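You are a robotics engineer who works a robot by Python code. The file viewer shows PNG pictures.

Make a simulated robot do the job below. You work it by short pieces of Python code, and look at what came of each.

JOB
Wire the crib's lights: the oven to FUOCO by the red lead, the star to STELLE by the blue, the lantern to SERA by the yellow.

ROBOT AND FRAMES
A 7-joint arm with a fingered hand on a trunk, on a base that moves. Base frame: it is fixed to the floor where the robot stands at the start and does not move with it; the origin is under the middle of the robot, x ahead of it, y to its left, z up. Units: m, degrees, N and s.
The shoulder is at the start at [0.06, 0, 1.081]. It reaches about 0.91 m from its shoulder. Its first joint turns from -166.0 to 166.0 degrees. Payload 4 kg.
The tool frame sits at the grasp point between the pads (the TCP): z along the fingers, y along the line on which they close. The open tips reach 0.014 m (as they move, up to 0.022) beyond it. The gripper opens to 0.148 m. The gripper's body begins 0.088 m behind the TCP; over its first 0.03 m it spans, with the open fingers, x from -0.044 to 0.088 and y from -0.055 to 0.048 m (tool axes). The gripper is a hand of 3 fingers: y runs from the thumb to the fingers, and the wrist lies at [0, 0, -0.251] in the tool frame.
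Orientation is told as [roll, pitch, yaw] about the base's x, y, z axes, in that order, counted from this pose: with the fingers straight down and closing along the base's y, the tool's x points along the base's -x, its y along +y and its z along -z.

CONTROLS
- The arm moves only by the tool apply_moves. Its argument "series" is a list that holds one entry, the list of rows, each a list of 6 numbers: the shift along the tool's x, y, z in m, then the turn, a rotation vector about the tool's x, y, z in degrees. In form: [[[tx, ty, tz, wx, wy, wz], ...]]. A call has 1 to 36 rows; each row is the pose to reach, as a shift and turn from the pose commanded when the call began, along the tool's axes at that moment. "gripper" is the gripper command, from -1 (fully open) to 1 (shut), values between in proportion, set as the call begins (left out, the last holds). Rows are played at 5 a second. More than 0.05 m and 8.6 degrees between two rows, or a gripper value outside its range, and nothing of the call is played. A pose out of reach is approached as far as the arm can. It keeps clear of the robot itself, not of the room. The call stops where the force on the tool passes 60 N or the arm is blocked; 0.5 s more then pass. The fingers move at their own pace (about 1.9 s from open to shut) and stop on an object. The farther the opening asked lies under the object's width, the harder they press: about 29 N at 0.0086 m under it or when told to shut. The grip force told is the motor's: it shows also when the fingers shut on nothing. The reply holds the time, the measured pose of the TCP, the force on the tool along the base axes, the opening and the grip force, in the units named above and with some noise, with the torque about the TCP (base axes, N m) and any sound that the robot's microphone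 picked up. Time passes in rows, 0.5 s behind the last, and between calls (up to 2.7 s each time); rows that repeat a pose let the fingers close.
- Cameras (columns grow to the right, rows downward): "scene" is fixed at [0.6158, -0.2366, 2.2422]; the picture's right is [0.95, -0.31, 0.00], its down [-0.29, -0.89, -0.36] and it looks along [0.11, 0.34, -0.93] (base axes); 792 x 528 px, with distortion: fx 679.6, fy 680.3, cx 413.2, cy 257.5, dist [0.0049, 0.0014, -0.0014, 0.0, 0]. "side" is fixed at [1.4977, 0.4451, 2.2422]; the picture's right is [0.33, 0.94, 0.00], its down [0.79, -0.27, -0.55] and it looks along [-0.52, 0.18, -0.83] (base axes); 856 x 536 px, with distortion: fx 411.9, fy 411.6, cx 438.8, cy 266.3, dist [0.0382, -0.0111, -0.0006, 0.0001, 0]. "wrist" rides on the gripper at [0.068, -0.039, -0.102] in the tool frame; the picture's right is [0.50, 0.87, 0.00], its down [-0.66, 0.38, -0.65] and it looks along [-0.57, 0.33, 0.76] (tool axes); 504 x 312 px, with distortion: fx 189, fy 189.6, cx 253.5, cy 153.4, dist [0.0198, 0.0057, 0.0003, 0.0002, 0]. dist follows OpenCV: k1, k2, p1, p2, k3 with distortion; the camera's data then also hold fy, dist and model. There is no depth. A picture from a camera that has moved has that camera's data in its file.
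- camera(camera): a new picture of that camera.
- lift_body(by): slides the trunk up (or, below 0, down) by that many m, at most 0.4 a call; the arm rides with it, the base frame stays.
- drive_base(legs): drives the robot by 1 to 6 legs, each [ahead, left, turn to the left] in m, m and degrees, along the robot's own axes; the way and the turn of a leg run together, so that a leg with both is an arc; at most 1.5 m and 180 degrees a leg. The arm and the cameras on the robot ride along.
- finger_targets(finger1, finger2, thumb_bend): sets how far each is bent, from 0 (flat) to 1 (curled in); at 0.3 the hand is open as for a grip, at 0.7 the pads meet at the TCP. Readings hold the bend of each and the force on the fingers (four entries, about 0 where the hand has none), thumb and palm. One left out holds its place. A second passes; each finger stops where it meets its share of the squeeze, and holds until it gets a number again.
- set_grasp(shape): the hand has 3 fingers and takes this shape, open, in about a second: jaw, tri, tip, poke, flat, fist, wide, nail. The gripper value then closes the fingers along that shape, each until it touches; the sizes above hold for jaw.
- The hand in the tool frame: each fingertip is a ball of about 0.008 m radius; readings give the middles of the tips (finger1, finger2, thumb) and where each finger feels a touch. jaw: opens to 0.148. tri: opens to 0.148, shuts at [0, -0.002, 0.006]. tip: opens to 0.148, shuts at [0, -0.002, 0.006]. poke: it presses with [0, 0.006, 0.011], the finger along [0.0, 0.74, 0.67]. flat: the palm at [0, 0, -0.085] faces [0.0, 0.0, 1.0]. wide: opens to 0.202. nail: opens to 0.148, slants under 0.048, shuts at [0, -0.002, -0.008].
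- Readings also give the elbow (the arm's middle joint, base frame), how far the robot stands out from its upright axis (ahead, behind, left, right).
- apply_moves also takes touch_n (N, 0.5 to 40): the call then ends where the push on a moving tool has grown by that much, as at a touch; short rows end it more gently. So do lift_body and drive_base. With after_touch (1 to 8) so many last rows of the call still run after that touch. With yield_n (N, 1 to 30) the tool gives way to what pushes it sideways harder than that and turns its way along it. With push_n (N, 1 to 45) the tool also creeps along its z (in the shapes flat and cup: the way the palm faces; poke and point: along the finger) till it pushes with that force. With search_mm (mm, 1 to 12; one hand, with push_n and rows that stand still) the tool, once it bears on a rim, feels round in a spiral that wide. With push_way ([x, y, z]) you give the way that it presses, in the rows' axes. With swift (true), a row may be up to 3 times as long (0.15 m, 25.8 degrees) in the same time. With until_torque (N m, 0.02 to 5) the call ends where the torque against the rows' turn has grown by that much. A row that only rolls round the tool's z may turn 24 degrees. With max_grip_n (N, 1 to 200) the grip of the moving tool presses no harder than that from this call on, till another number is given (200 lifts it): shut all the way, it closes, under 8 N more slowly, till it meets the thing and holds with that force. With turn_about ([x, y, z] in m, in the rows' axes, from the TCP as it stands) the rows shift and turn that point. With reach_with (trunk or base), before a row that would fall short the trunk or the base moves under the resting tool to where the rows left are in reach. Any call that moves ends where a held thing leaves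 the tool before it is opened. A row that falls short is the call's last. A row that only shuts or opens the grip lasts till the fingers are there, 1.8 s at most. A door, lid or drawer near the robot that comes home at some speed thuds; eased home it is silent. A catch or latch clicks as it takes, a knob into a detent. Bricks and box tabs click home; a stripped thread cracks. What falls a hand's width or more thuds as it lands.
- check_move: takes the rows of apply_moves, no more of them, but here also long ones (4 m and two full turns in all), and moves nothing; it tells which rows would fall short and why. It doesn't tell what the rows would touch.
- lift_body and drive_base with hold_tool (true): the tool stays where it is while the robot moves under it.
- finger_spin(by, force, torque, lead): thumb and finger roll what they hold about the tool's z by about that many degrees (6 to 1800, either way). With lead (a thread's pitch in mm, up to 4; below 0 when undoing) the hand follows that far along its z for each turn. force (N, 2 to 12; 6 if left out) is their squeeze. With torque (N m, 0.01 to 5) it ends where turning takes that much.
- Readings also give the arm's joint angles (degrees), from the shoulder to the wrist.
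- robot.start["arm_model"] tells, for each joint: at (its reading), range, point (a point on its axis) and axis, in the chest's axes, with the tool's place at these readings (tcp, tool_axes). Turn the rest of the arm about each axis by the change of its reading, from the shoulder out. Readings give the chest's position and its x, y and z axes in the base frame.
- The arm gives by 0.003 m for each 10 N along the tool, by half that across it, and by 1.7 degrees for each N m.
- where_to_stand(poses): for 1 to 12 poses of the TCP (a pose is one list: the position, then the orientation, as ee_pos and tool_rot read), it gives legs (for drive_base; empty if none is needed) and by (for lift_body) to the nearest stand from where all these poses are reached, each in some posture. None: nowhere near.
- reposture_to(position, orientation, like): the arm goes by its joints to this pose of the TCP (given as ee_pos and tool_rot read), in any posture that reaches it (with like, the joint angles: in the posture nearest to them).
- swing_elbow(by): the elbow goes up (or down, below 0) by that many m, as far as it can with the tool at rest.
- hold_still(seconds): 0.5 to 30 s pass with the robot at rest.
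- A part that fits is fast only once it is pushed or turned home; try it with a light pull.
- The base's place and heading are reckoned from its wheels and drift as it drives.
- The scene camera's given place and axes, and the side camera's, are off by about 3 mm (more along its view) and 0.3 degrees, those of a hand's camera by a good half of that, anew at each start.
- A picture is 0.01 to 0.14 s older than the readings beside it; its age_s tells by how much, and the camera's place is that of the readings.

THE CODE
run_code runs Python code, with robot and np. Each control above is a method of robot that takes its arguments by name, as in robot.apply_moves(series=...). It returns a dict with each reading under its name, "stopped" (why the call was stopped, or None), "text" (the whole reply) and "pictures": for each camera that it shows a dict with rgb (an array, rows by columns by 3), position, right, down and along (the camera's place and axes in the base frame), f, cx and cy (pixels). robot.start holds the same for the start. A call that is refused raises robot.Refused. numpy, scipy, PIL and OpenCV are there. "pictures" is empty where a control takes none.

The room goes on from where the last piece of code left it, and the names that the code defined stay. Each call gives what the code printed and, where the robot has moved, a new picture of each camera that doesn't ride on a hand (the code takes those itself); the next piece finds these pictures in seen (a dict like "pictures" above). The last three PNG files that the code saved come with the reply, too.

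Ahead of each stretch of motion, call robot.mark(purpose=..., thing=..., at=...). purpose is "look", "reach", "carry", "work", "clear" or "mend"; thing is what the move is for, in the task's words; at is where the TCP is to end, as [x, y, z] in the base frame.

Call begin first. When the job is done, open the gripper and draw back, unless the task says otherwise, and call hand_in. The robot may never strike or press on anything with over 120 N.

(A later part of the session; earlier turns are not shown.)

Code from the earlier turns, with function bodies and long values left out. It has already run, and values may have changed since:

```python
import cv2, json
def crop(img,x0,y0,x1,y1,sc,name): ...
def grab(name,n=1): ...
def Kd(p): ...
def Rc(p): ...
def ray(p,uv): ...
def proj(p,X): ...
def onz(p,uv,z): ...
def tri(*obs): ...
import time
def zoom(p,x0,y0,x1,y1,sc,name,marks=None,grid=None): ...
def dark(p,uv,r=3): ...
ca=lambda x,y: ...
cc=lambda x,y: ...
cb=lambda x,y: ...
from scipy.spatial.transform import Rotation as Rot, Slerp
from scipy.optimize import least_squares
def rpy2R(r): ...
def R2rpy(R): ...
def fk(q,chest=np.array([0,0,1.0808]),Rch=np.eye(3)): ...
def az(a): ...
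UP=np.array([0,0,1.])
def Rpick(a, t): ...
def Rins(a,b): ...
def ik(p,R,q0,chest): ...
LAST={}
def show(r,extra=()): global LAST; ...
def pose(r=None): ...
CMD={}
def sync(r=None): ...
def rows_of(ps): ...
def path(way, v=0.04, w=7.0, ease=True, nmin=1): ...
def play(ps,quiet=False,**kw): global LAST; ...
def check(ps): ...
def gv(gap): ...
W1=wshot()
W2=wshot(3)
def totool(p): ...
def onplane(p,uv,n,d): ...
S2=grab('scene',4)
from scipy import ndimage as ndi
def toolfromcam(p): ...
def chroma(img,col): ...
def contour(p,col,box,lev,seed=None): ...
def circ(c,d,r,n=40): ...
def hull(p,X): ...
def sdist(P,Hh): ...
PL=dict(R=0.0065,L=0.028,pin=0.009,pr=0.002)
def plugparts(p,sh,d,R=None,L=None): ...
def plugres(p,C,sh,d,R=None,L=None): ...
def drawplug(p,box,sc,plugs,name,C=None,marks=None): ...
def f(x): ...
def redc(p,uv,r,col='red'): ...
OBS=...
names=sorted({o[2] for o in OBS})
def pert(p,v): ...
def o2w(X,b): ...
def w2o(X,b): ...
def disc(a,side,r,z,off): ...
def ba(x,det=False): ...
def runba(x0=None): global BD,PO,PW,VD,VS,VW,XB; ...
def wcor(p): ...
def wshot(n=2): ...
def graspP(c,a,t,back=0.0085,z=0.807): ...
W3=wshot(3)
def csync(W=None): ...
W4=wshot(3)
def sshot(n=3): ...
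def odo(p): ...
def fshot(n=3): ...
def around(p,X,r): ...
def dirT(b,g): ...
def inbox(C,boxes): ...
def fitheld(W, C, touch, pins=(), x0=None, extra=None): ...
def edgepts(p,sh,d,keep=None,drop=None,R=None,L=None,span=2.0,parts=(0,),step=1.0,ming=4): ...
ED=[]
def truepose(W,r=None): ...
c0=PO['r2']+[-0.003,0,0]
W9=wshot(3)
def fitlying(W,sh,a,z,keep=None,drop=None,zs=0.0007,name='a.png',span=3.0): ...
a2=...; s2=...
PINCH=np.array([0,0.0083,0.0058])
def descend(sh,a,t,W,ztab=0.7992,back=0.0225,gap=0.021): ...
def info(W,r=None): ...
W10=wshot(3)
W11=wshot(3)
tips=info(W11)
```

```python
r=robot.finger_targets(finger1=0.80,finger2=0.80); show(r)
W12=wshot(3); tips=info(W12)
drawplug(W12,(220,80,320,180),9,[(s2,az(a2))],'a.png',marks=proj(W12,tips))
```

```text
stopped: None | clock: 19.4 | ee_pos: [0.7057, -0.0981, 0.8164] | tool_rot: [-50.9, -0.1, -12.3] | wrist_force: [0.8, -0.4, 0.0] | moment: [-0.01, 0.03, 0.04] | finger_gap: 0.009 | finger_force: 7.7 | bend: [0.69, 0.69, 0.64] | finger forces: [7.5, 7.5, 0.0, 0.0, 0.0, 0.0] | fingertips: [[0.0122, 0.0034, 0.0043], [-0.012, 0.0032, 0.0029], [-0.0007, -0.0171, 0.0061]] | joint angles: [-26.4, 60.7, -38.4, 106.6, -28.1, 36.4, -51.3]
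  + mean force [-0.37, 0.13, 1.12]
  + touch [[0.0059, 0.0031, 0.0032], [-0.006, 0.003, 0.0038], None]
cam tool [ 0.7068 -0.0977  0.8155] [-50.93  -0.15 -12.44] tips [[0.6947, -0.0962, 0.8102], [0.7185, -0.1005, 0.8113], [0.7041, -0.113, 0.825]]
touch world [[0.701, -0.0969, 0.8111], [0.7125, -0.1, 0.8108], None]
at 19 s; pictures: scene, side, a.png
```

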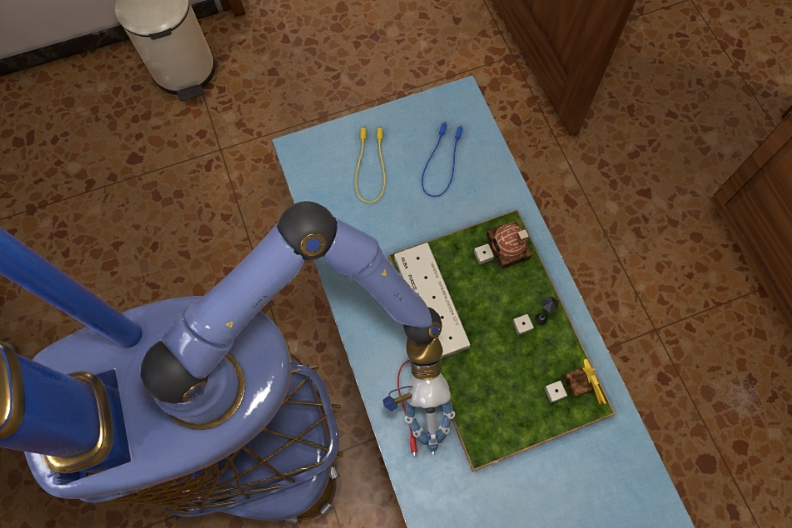

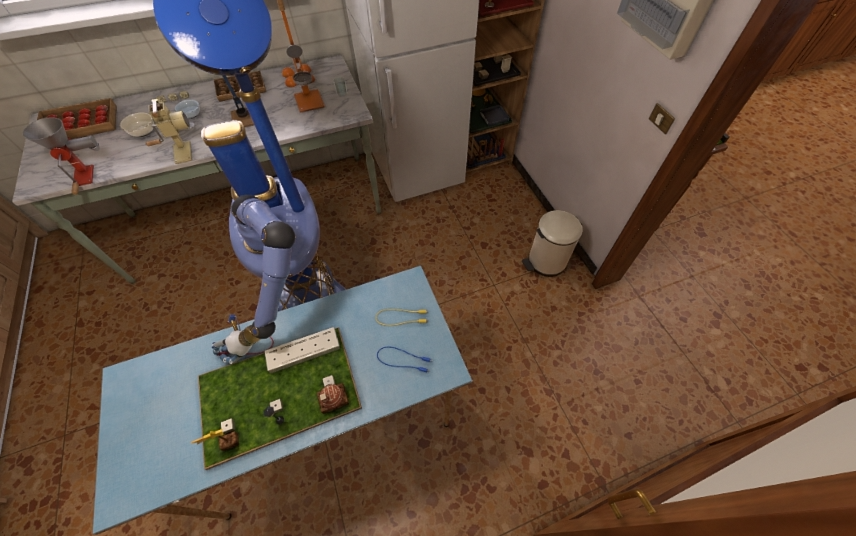

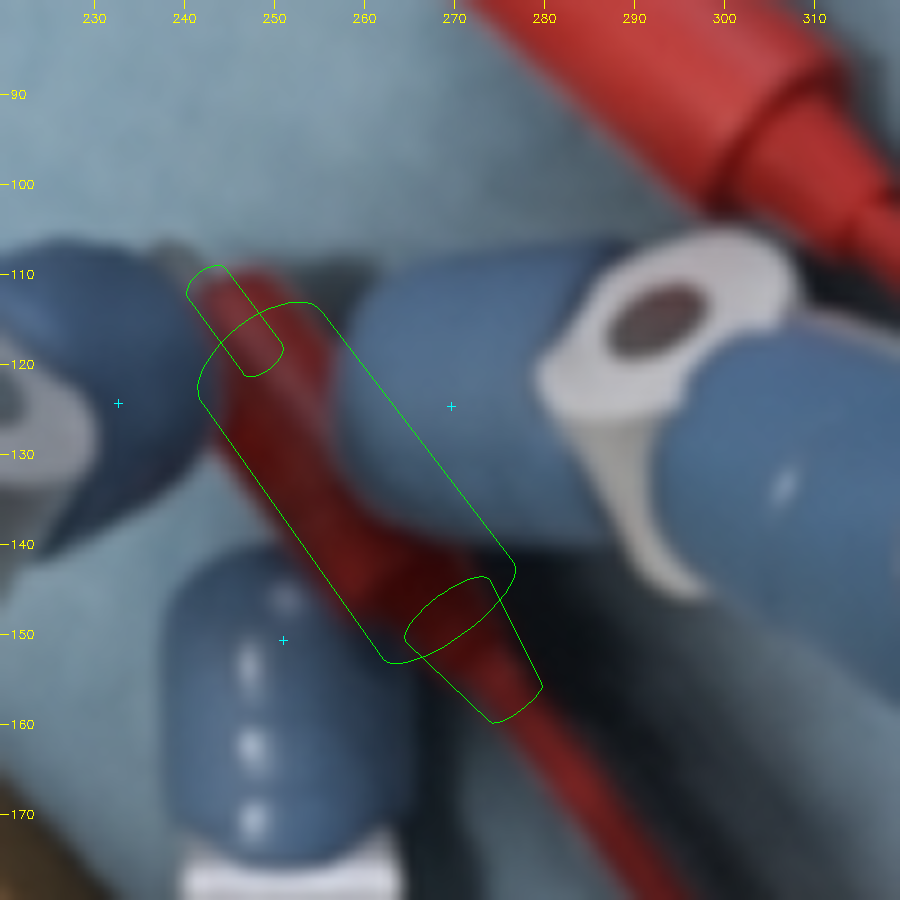

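```python
PL['R']=0.006;PL['L']=0.027
def fitheld(W,keep,x0,touch=None,pins=(),name='a.png',span=2.5,extra=None,parts=(0,),box=(215,90,305,175)):
    T=totool(W); x=np.array(x0,float); tc=[np.array(t) for t in (touch or [])[:2] if t is not None]
    for it in range(4):
        E=edgepts(T,x[:3]/1000,dirT(x[3],x[4]),keep,span=span if it<2 else 1.2,parts=parts)
        def f(x):
            sh=x[:3]/1000; d=dirT(x[3],x[4]); res=list(plugres(T,E,sh,d)/0.3/np.sqrt(max(1,len(E)/10)))
            if len(tc)==2:
                m=(tc[0]+tc[1])/2; e=(m-sh)-d*((m-sh)@d); res+=[e[0]/0.0005,e[1:]@[d[2],-d[1]]/0.0012]
            res.append(x[4]/3)
            for p,uv,sg in pins: res+=list((proj(p,W['tp']+W['tR']@(sh+d*(PL['pin']-0.0015)))[0]-uv)/sg)
            if extra: res+=list(extra(sh,d,x))
            return np.array(res)
        r=least_squares(f,x,loss='soft_l1',f_scale=1.0); x=r.x
    sd=np.sqrt(np.diag(np.linalg.inv(r.jac.T@r.jac))); sh=x[:3]/1000; d=dirT(x[3],x[4])
    print('held',x.round(1),'sd',sd.round(1),'cost',round(r.cost,1),'n',len(E),'touch from shoulder',[round(float((sh-t)@d*1000),1) for t in tc],'pin tip',((sh+d*PL['pin'])*1000).round(1))
    drawplug(T,box,11,[(sh,d)],name,E)
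    return sh,d,x
sh,d,x12=fitheld(W12,[(240,105,256,116),(243,130,259,151)],[0,-9,22,35,0],LAST['touch'],pins=[(W12,(238.8,109),1.0)])
def insR(a,d):
    # hand leaning toward azimuth a, with the held plug's axis d straight down
    R=Rins(a,np.degrees(np.arctan2(-d[1],d[2]))); v=R@d; ax=np.cross(v,-UP)
    return Rot.from_rotvec(ax/max(np.linalg.norm(ax),1e-9)*np.arccos(np.clip(-v[2],-1,1))).as_matrix()@R
def simq(ps):
    q=np.array(LAST['joint angles']); ch=np.array(LAST['chest position'])
    for p,R in ps: q,e=ik(p,R,q,ch)
    return q.round(0),round(e,2)
csync(W12); d0=dirT(35,0); tip0=np.array([0,-0.014,0.029])
for a in (180,165,150):
    Ri=insR(a,d0); pi=PO['FUOCO']+[0,0,0.018]-Ri@tip0
    Rm=Slerp([0,1],Rot.from_matrix([CMD['R'],Ri]))([0.05,0.55]).as_matrix()
    ps=path([(CMD['p']+[0,0.004,0.04],Rm[0]),(np.array([0.745,0.07,0.925]),Rm[1]),(pi,Ri)],v=0.025,w=6); print(a,len(ps),simq(ps))
```

```text
held [-0.  -9.9 22.  38.8 -0.5] sd [0.6 0.4 1.2 2.4 1.4] cost 2.9 n 33 touch from shoulder [22.8, 22.2] pin tip [ -0.1 -15.5  29. ]
180 22 (array([-32.,  26., -18., 127.,  26.,  -6.,  -8.]), np.float64(0.0))
165 24 (array([-59.,  35., -44., 123.,  24.,   2.,  18.]), np.float64(0.0))
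150 26 (array([-70.,  45., -56., 117.,  24.,  15.,  38.]), np.float64(0.0))
at 19 s; pictures: a.png
```

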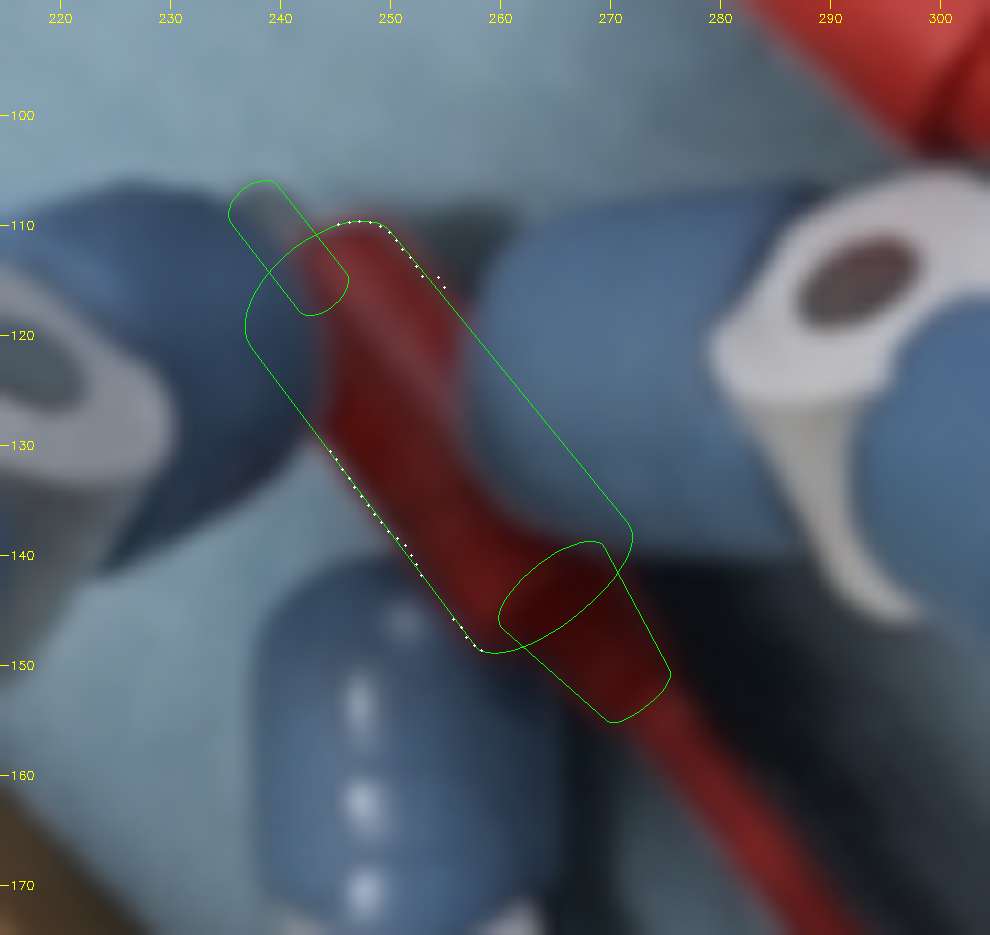

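```python
d0=dirT(37,0); tip0=np.array([0,-0.015,0.0295])
Ri=insR(155,d0); pi=PO['FUOCO']+[0,0,0.022]-Ri@tip0
Rm=Slerp([0,1],Rot.from_matrix([CMD['R'],Ri]))([0.03,0.55]).as_matrix()
ps=path([(CMD['p']+[0,0.004,0.04],Rm[0]),(np.array([0.745,0.07,0.925]),Rm[1]),(pi,Ri)],v=0.022,w=6.5); check(ps)
robot.mark(purpose='carry',thing='red lead, first plug to FUOCO',at=[float(v) for v in pi-[0,0,0.03]])
r=play(ps)
W13=wshot(4); S13,D13=fshot(3); tips=info(W13)
zoom(W13,0,0,504,312,3,'a.png',marks=proj(W13,list(PO.values())),grid=20)
zoom(S13,*around(S13,W13['tp'],36),12,'b.png',marks=proj(S13,[PO['FUOCO']]),grid=10); zoom(D13,*around(D13,W13['tp'],26),16,'c.png',marks=proj(D13,[PO['FUOCO']]),grid=10)
```

```text
every row is in reach
fingertips at the last pose, as now bent (base frame): [[0.803, 0.235, 0.9], [0.792, 0.213, 0.901], [0.784, 0.23, 0.886]]
stopped: None | clock: 24.6 | ee_pos: [0.7944, 0.2251, 0.9012] | tool_rot: [36.8, -0.1, -114.5] | wrist_force: [0.0, 0.2, 0.5] | moment: [-0.03, 0.0, 0.04] | finger_gap: 0.0091 | finger_force: 7.4 | bend: [0.69, 0.69, 0.64] | finger forces: [7.2, 7.4, 0.0, 0.0, 0.1, 0.0] | fingertips: [[0.0119, 0.003, 0.0048], [-0.012, 0.0032, 0.0029], [-0.0007, -0.0171, 0.0061]] | joint angles: [-69.4, 41.4, -53.9, 121.6, 21.2, 8.0, 34.7]
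  + touch [[0.006, 0.0026, 0.0034], [-0.0061, 0.0038, 0.004], None]
  + joints allow a turn about the tool's z of [180.0, -290.0]
cam tool [0.7925 0.2248 0.8997] [ 3.6750e+01  3.0000e-02 -1.1446e+02] tips [[0.8022, 0.2335, 0.8976], [0.7914, 0.2121, 0.8993], [0.783, 0.2284, 0.8846]]
touch world [[0.7987, 0.2286, 0.8985], [0.7949, 0.217, 0.8988], None]
at 25 s; pictures: scene, side, a.png, b.png, c.png
```

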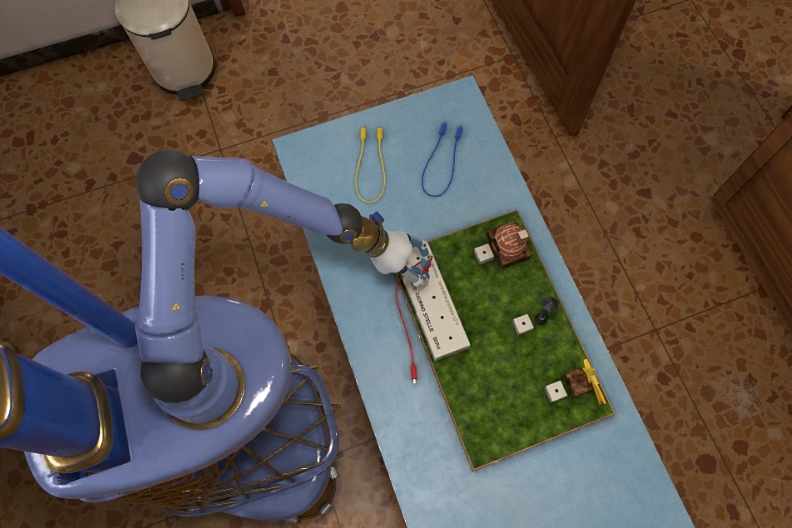

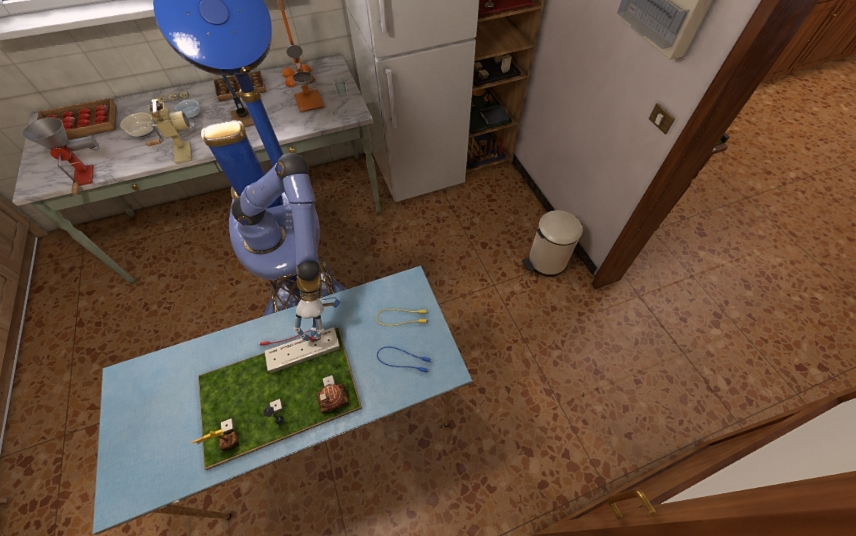

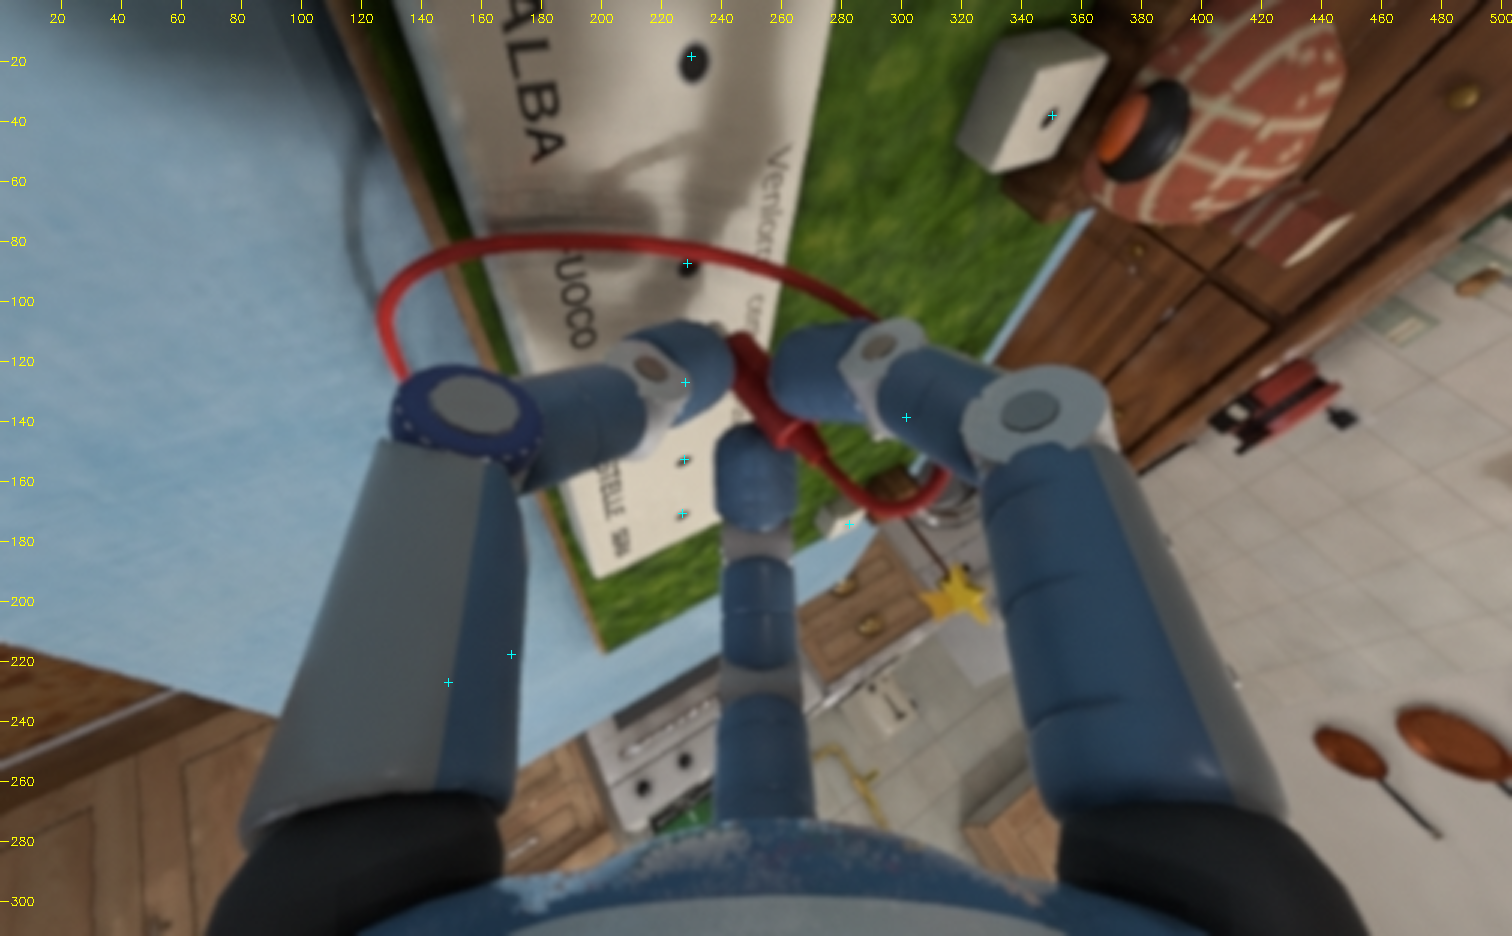

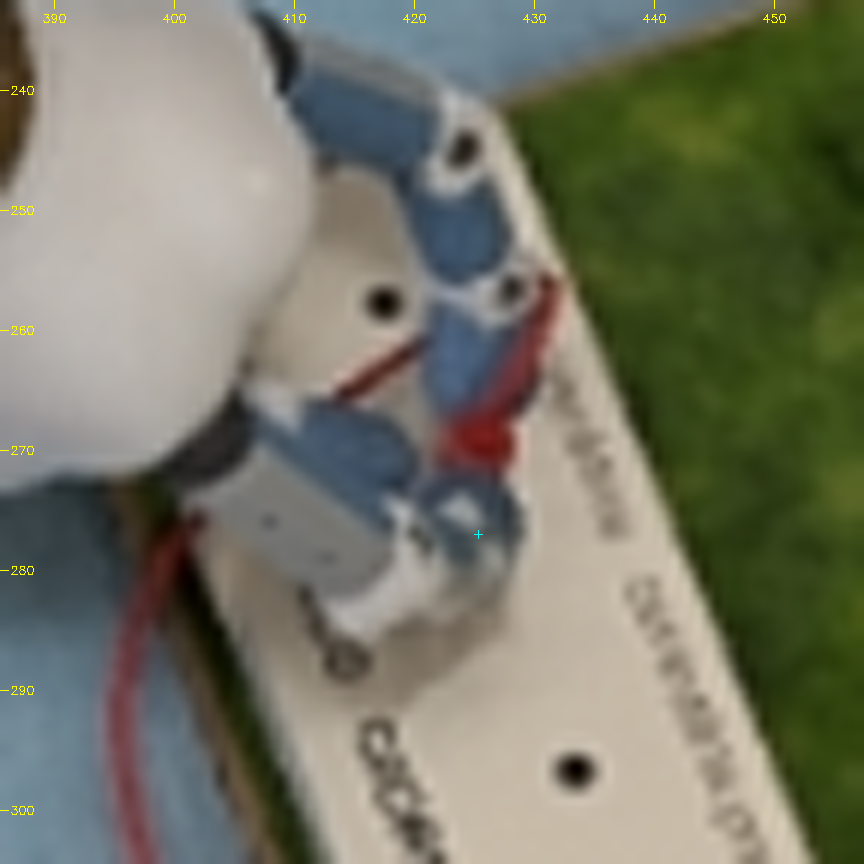

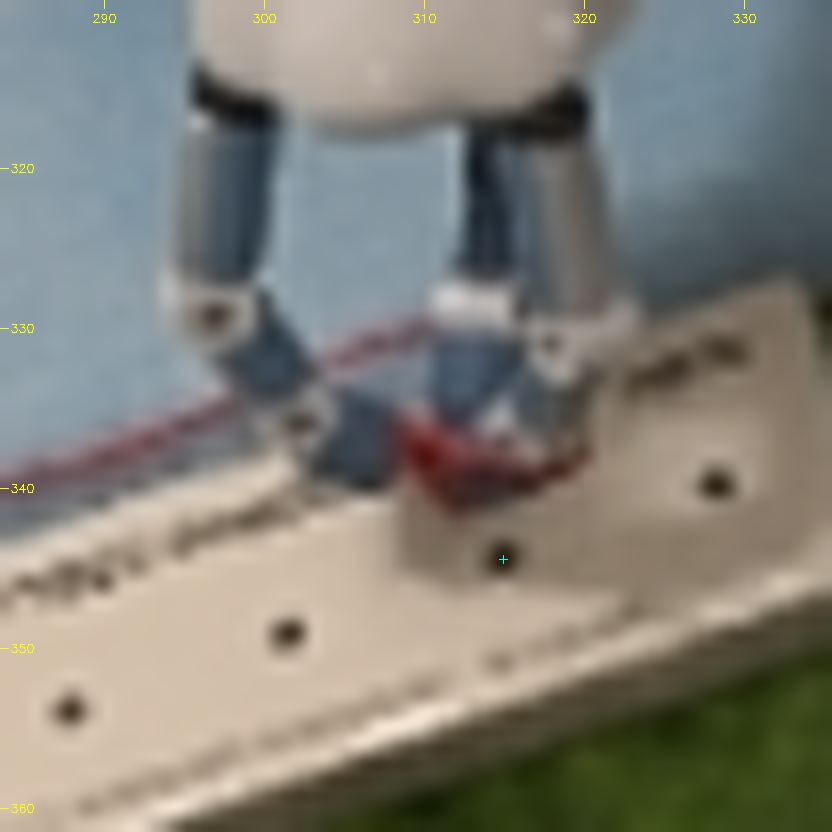

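```python
def curve3d(pa,A,pb,B):
    from scipy.interpolate import splprep,splev
    tck,_=splprep(np.array(B,float).T,s=0,k=min(3,len(B)-1)); Bs=np.array(splev(np.linspace(0,1,300),tck)).T; out=[]
    for a in A:
        best=min((tri((pa,a),(pb,b)) for b in Bs),key=lambda t:t[1][0]); out.append(best)
        print(a,best[0].round(4),round(best[1][0],4))
    return out
cw=[(294,106),(280,98),(260,90),(230,83),(200,79.5),(170,80),(145,85),(131,95),(127.5,107),(131,122)]
_=curve3d(S13,[(420,261.5),(414,265.2),(401.5,276.5),(397,283),(395.5,291)],W13,cw)
print('r1',onz(S13,(413.6,372.5),0.805))
zoom(S13,380,270,450,395,8,'b.png',grid=10)
sh13,d13,x13=fitheld(W13,[(240,105,256,116),(243,130,259,151)],x12,LAST['touch'],pins=[(W13,(238.5,109.5),1.0)])
zoom(W13,205,5,275,125,9,'c.png',marks=proj(W13,[PO['FUOCO'],PO['ALBA']]),grid=10)
```

```text
(420, 261.5) [0.7964 0.25   0.8791] 0.0
(414, 265.2) [0.7829 0.2496 0.8687] 0.0
(401.5, 276.5) [0.7517 0.2411 0.846 ] 0.0
(397, 283) [0.7387 0.2326 0.8379] 0.0001
(395.5, 291) [0.7306 0.2185 0.8305] 0.0
r1 [0.71457493 0.04138294 0.805     ]
held [ -0.5 -10.   22.1  39.3  -1.5] sd [0.8 0.5 1.5 3.2 1.8] cost 3.3 n 37 touch from shoulder [22.6, 22.6] pin tip [ -0.7 -15.7  29. ]
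at 25 s; pictures: b.png, a.png, c.png
```

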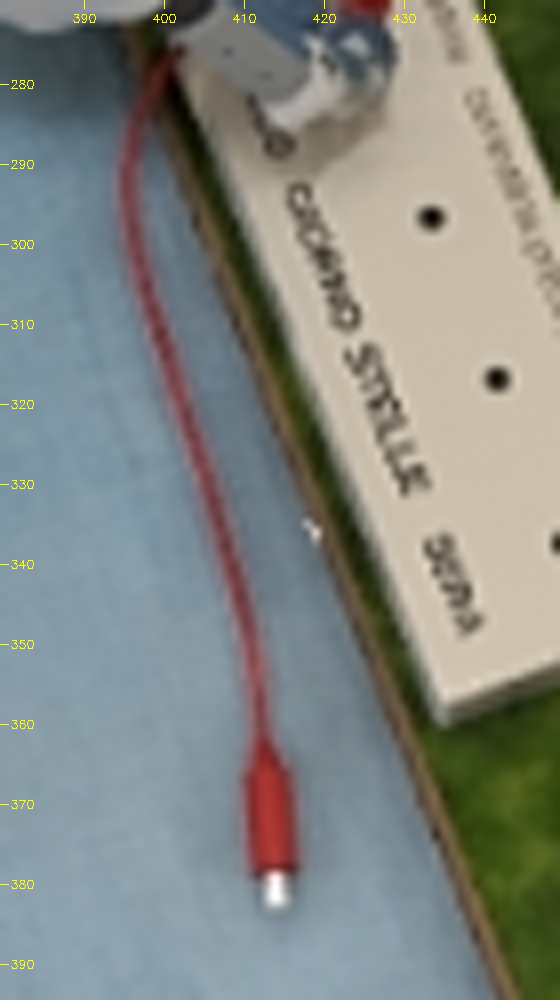

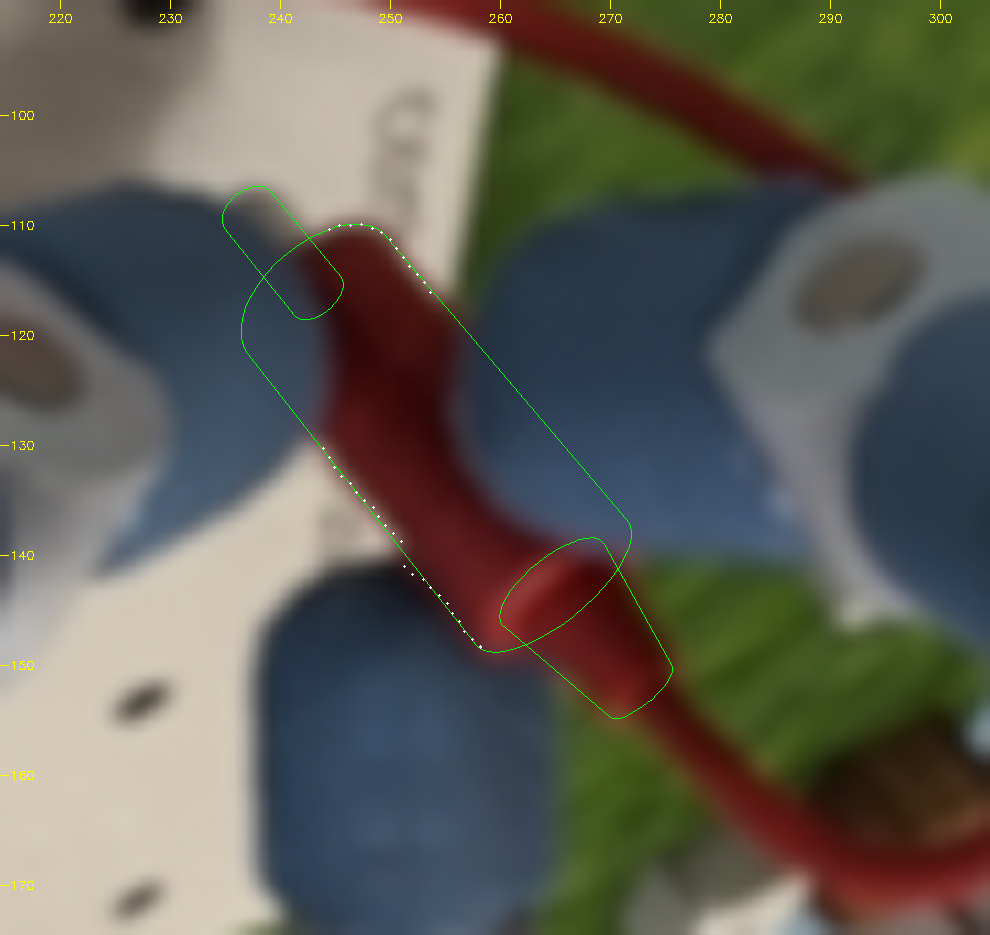

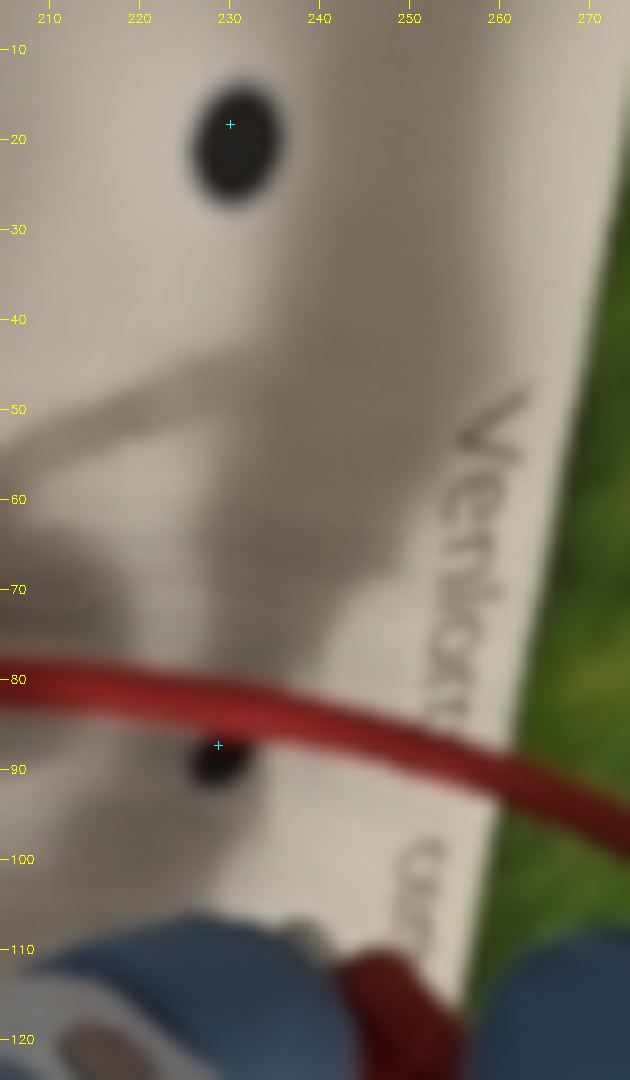

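```python
def blob(p,uv,r):
    g=p['rgb'].astype(float).mean(2); x,y=int(round(uv[0])),int(round(uv[1])); k=6
    w=cv2.resize(g[y-r:y+r+1,x-r:x+r+1],None,fx=k,fy=k,interpolation=cv2.INTER_CUBIC)
    bg=np.median(np.r_[w[0],w[-1],w[:,0],w[:,-1]]); lo=w.min(); l,_=ndi.label(w<(bg+lo)/2); m=l==l[np.unravel_index(w.argmin(),w.shape)]
    yy,xx=np.nonzero(m); return np.array([(xx.mean()+.5)/k-.5+x-r,(yy.mean()+.5)/k-.5+y-r])
for n,u,r_ in [('ALBA',(230.8,20.5),10),('STELLE',(227.3,153.3),5),('SERA',(227,171.3),4),('oven',(349,38.7),5)]:
    b=blob(W13,u,r_); print(n,b.round(2),(onz(W13,b,PO[n][2])-PO[n]).round(4)); OBS.append((W13['raw'],'W',n,b,.25))
OBS.append((W13['raw'],'W','FUOCO',np.array([229.0,88.4]),.6))
# plug outlines on the table, with known table height
ED2=[(W2,ED[0][2]),(W3['raw'],ED[1][2]),(W4['raw'],ED[2][2])]
VIEWS=[]
def vidx(p):
    for i,q in enumerate(VIEWS):
        if q is p: return i
    VIEWS.append(p); return len(VIEWS)-1
def shift(p,v):
    q=dict(p); q['position']=np.array(p['position'])+v[:3]/1000; Rn=Rot.from_rotvec(np.radians(v[3:6])).as_matrix()
    for k in('right','down','along'): q[k]=Rn@np.array(p[k])
    return q
OBS=[o for o in OBS if not(o[0] is W2 and o[2]=='r1')]
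def ba2(x,det=False):
    vs,vd,vw,b=x[:6],x[6:12],x[12:18],x[18:21]; h=x[21:27]/1000; n3=3*len(names); P=dict(zip(names,x[27:27+n3].reshape(-1,3)/1000)); res=[]
    a1,R_,L_,eb=x[27+n3:31+n3]; vv=x[31+n3:].reshape(-1,6); cache={}
    def cam(p,k):
        if id(p) not in cache: cache[id(p)]=pert(p,{'S':vs,'D':vd}[k]) if k in 'SD' else shift(pert(p,vw),vv[vidx(p)])
        return cache[id(p)]
    for p,k,n,uv,sg in OBS:
        e=(proj(cam(p,k),w2o(P[n],b) if k=='W' else P[n])[0]-uv)/sg; res+=list(e)
        if det and np.abs(e).max()>2: print(k,n,(e*sg).round(2))
    c=w2o(P['r1'],b)
    for p,E in ED2: res+=list((plugres(cam(p,'W'),E[::3],c+az(a1)*L_/2000,az(a1),R_/1000,L_/1000)+eb)/.3)
    tw=lambda W,X:W['tp']+W['tR']@X
    Sx=pert(S2,vs);Wx=pert(W2,vw);Wy=pert(W1,vw)
    for (r_,z_,o_),u1,u2,uw in [(h[:3],(408.8,422),(444,417.3),(306.5,113.5)),(h[3:],(400.5,407.5),(449,401.2),(357.5,135.5))]:
        A=disc(30,-1,r_,z_,o_);B=A*[-1,1,1]; dv=vv[vidx(W2)][:3]/1000
        res+=list((proj(Sx,o2w(tw(W2,A)+dv,b))[0]-u1)/.4)+list((proj(Sx,o2w(tw(W2,B)+dv,b))[0]-u2)/.4)+list((proj(Wx,tw(W2,A))[0]-uw)/.5)+[(o_-.009)/.001]
    res+=[(proj(Wx,tw(W2,az(150)*0.0195+[0,0,.005]))[0,0]-255.7)/.4,(proj(Wy,tw(W1,az(150)*0.082+[0,0,.006]))[0,0]-255.2)/.4]
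    res+=[(P[a][2]-P['r1'][2])/.0005 for a in('r2','y1','y2','b1','b2')]+[(P[a][2]-P['SERA'][2])/.0002 for a in('ALBA','FUOCO','GIORNO','STELLE')]+[(P[a][2]-P['star'][2])/.0002 for a in('oven','lantern')]
    res+=[(P['r1'][2]-R_/1000-0.7992)/.0005,(R_-6.05)/.2,eb/.3]
    q=np.array([P[a] for a in('ALBA','FUOCO','GIORNO','STELLE','SERA')]); res+=list(np.diff(q,2,axis=0).ravel()/.0001)
    pr=np.array([3,3,6,.3,.3,.3])
    return np.r_[res,vs/pr,vd/pr,vw/np.array([1.7,1.7,3,.17,.17,.17]),b/[6,6,.5],(vv/[.6,.6,.6,.08,.08,.08]).ravel()]
def runba2(x0):
    global VS,VD,VW,BD,PW,PO,XB2,VV
    for o in OBS:
        if o[1] not in 'SD': vidx(o[0])
    for p,E in ED2: vidx(p)
    n3=3*len(names); x0=np.r_[x0,np.zeros(31+n3+6*len(VIEWS)-len(x0))]
    r=least_squares(ba2,x0,loss='soft_l1',f_scale=2,max_nfev=12,x_scale='jac'); x=r.x; ba2(x,True); XB2=x
    VS,VD,VW,BD=x[:6],x[6:12],x[12:18],x[18:21]; sd=np.sqrt(np.diag(np.linalg.inv(r.jac.T@r.jac))); VV=x[31+n3:].reshape(-1,6)
    print('VW',VW.round(2),sd[12:18].round(2),'BD',BD.round(2),x[21:27].round(1),'plug',x[27+n3:31+n3].round(2),r.cost); print(VV[:,:3].round(1).tolist())
    PW=dict(zip(names,x[27:27+n3].reshape(-1,3)/1000)); PO={n:w2o(PW[n],BD) for n in names}
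    for i,n in enumerate(names): print(n,PO[n].round(4),sd[27+3*i:30+3*i].round(1))
t=time.time(); runba2(np.r_[XB,-99,6.05,27,0.1]); print(time.time()-t)
```

```text
ALBA [231.08  20.59] [ 0.0007 -0.0012  0.    ]
STELLE [227.45 153.37] [-0.     -0.0016  0.    ]
SERA [227.05 171.42] [ 0.     -0.0018  0.    ]
oven [349.28  38.97] [-0.0007 -0.0009  0.    ]
VW [-1.92  0.37  3.52  0.13  0.11  0.06] [0.39 0.62 0.89 0.09 0.11 0.1 ] BD [-2.87  0.8  -0.09] [ 35.8  -9.    8.5  49.8 -40.1   9.5] plug [-99.17   6.24  27.46   0.14] 32.349275470716265
[[0.6, -0.1, 0.3], [-0.0, -0.1, -0.2], [-0.2, 0.4, 0.2], [0.0, 0.2, 0.3], [0.5, 0.2, 0.3], [-1.0, -0.9, -1.1]]
ALBA [0.7993 0.2717 0.8452] [1.9 1.6 0.8]
FUOCO [0.8015 0.2238 0.8452] [1.8 1.6 0.8]
GIORNO [0.8036 0.1759 0.8452] [1.8 1.6 0.8]
SERA [0.8079 0.0801 0.8452] [1.8 1.5 0.8]
STELLE [0.8058 0.128  0.8452] [1.8 1.5 0.8]
b1 [0.9684 0.588  0.8054] [2.5 2.3 0.7]
b2 [1.0015 0.5659 0.8054] [2.5 2.3 0.7]
lantern [0.9678 0.0632 0.8371] [1.9 1.7 0.8]
oven [0.9448 0.2423 0.837 ] [2.  1.7 0.8]
r1 [ 0.6671 -0.0998  0.8055] [1.9 1.5 0.5]
r2 [ 0.7064 -0.1062  0.8054] [1.9 1.5 0.7]
star [ 0.9798 -0.0912  0.8371] [2.  1.7 0.8]
y1 [0.7801 0.6362 0.8055] [2.6 2.3 0.7]
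y2 [0.8182 0.6237 0.8055] [2.5 2.3 0.7]
26.98608636856079
at 25 s; pictures: none, as the robot has not moved
```

```python
PL['R']=0.00615;PL['L']=0.0273
def rec(W):
    q=wcor(W['raw']); q['raw']=W['raw']; return q
W13=rec(W13)
pri=lambda b,g,sb=2.5,sg=1.5:(lambda sh,d,x:[(x[3]-b)/sb,(x[4]-g)/sg])
KEEP=[(240,105,256,116),(243,130,259,151)]
sh13,d13,x13=fitheld(W13,KEEP,x12,LAST['touch'],pins=[(W13,(238.3,109.3),1.0)],extra=pri(38,0.7))
S13,D13=fshot(3)
wsh=W13['tp']+W13['tR']@sh13; wd=W13['tR']@d13
print('axis',wd.round(3),'pin',(wsh+wd*.009).round(4))
hs=[onz(W13,blob(W13,u,r_),0.8452)-PO[n] for n,u,r_ in [('ALBA',(230.8,20.5),10),('STELLE',(227.3,153.3),5)]]; print(np.round(hs,4))
drawplug(S13,around(S13,wsh,16),26,[(wsh,wd)],'b.png',marks=proj(S13,[PO['FUOCO'],PO['ALBA']])); _=drawplug(D13,around(D13,wsh,14),30,[(wsh,wd)],'c.png',marks=proj(D13,[PO['FUOCO'],PO['GIORNO']]))
```

```text
held [ -0.6 -10.1  23.7  39.8  -1.4] sd [0.6 0.4 1.1 2.  1.2] cost 5.4 n 37 touch from shoulder [23.9, 23.9] pin tip [ -0.8 -15.9  30.6]
axis [-0.058  0.    -0.998] pin [0.7972 0.2218 0.8657]
[[-0.0002 -0.     -0.    ]
 [-0.0004  0.0006  0.    ]]
at 25 s; pictures: a.png, b.png, c.png
```

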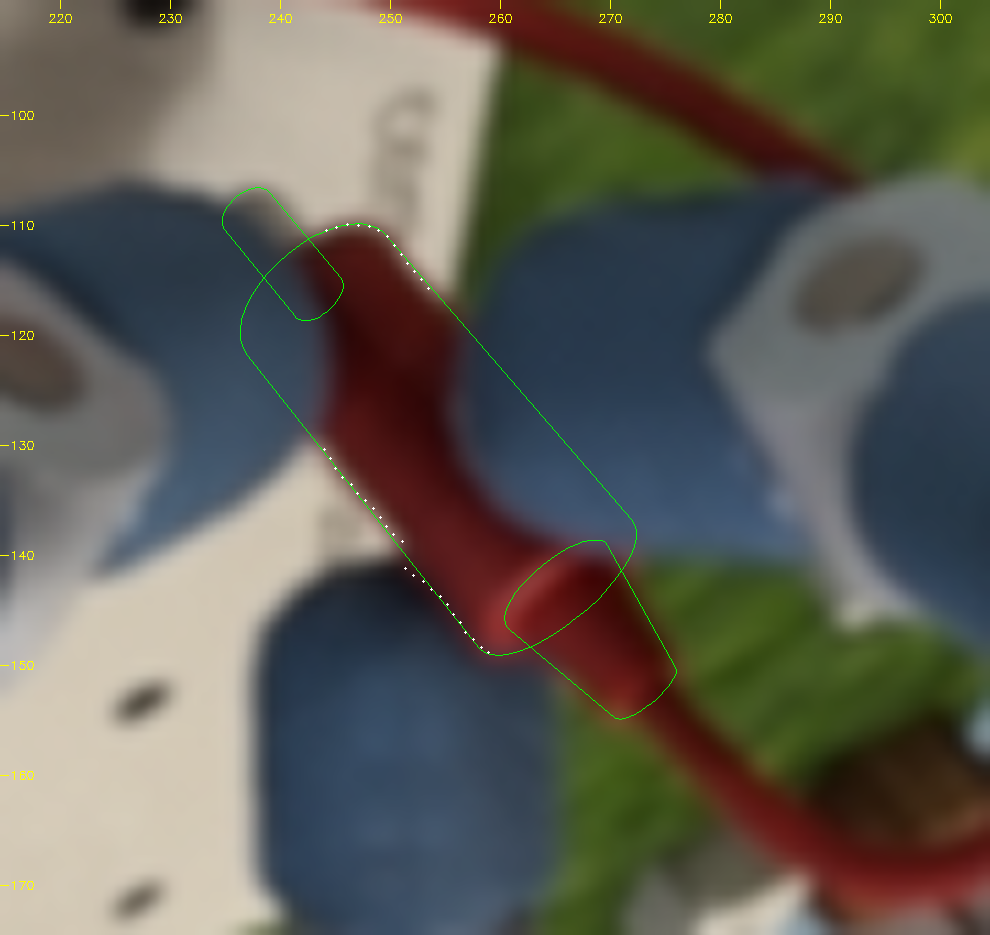

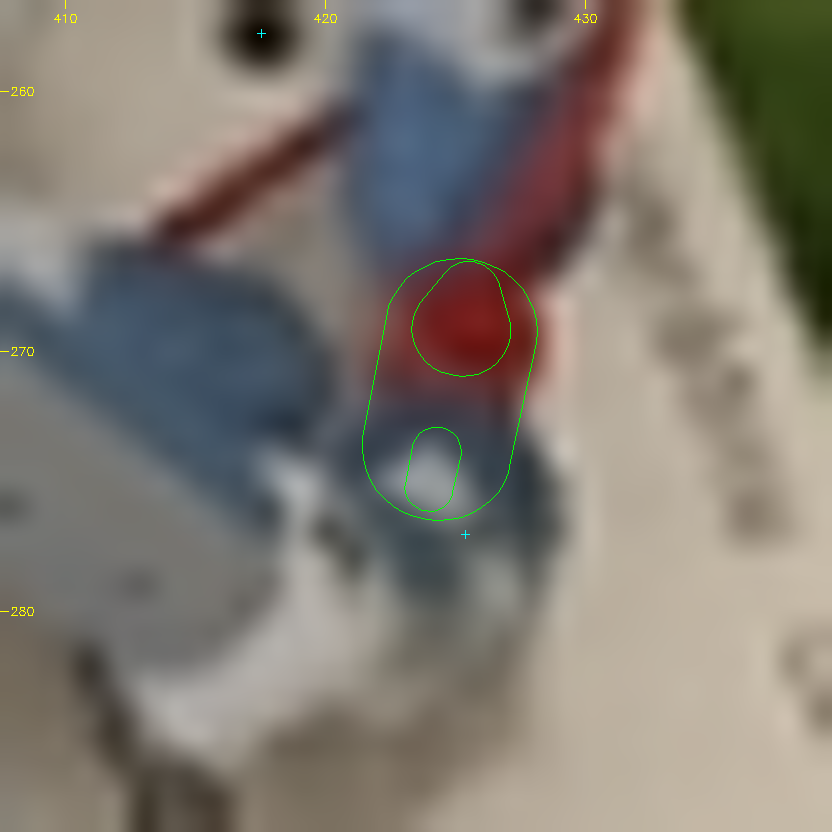

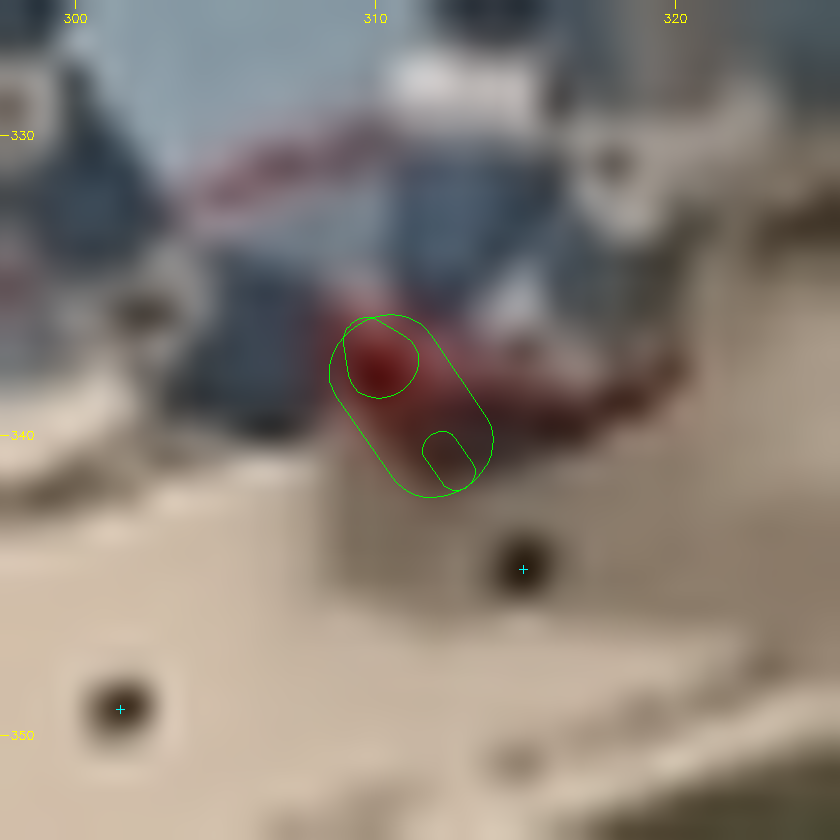

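```python
def align(R,d):
    v=R@d; ax=np.cross(v,-UP); return Rot.from_rotvec(ax/max(np.linalg.norm(ax),1e-9)*np.arccos(np.clip(-v[2],-1,1))).as_matrix()@R
def over(W,sh,d,hole,h,frac=1.0):
    csync(W); R=align(W['tR'],d); R=Slerp([0,1],Rot.from_matrix([W['tR'],R]))(frac).as_matrix()
    return np.array(hole)+[0,0,h]-R@(sh+d*PL['pin']),R
p,R=over(W13,sh13,d13,PO['FUOCO'],0.0045,0.8)
r=play(path([(p,R)],v=0.006,w=1.5))
W14=wshot(4); tips=info(W14)
sh14,d14,x14=fitheld(W14,KEEP,x13,LAST['touch'],pins=[(W14,(238.3,109.3),1.0)],extra=pri(38,0.7))
wsh=W14['tp']+W14['tR']@sh14; wd=W14['tR']@d14; pin=wsh+wd*.009; print('axis',wd.round(3),'pin',pin.round(4),'hole',PO['FUOCO'].round(4))
zoom(W14,100,0,400,200,4,'b.png',marks=proj(W14,list(PO.values())),grid=20)
_=zoom(W14,218,90,262,130,20,'c.png',marks=proj(W14,[PO['FUOCO'],pin,[pin[0],pin[1],0.8452]]),grid=5)
```

```text
stopped: None | clock: 25.8 | ee_pos: [0.7968, 0.2282, 0.8838] | tool_rot: [39.6, 1.2, -114.5] | wrist_force: [-0.1, -0.3, 1.0] | moment: [-0.01, 0.03, -0.02] | finger_gap: 0.0091 | finger_force: 7.2 | bend: [0.69, 0.69, 0.64] | finger forces: [7.2, 7.5, 0.1, 0.1, 0.0, 0.0] | fingertips: [[0.0119, 0.003, 0.0048], [-0.012, 0.0032, 0.0029], [-0.0007, -0.0171, 0.0061]] | joint angles: [-68.8, 44.1, -51.7, 122.7, 23.0, 2.2, 36.2]
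  + touch [[0.0061, 0.0025, 0.0043], [-0.0058, 0.0042, 0.0038], None]
  + joints allow a turn about the tool's z of [190.0, -310.0]
cam tool [0.7954 0.2284 0.8825] [  39.47    1.16 -114.49] tips [[0.8052, 0.237, 0.8809], [0.7943, 0.2157, 0.882], [0.7867, 0.2319, 0.8669]]
touch world [[0.8022, 0.232, 0.8809], [0.7981, 0.2208, 0.8821], None]
held [ -0.6 -10.1  23.6  39.7  -1.7] sd [0.6 0.4 1.1 2.  1.2] cost 4.3 n 37 touch from shoulder [23.1, 24.2] pin tip [ -0.8 -15.9  30.5]
axis [-0.007 -0.006 -1.   ] pin [0.8018 0.2253 0.8488] hole [0.8015 0.2238 0.8452]
at 26 s; pictures: scene, side, a.png, b.png, c.png
```

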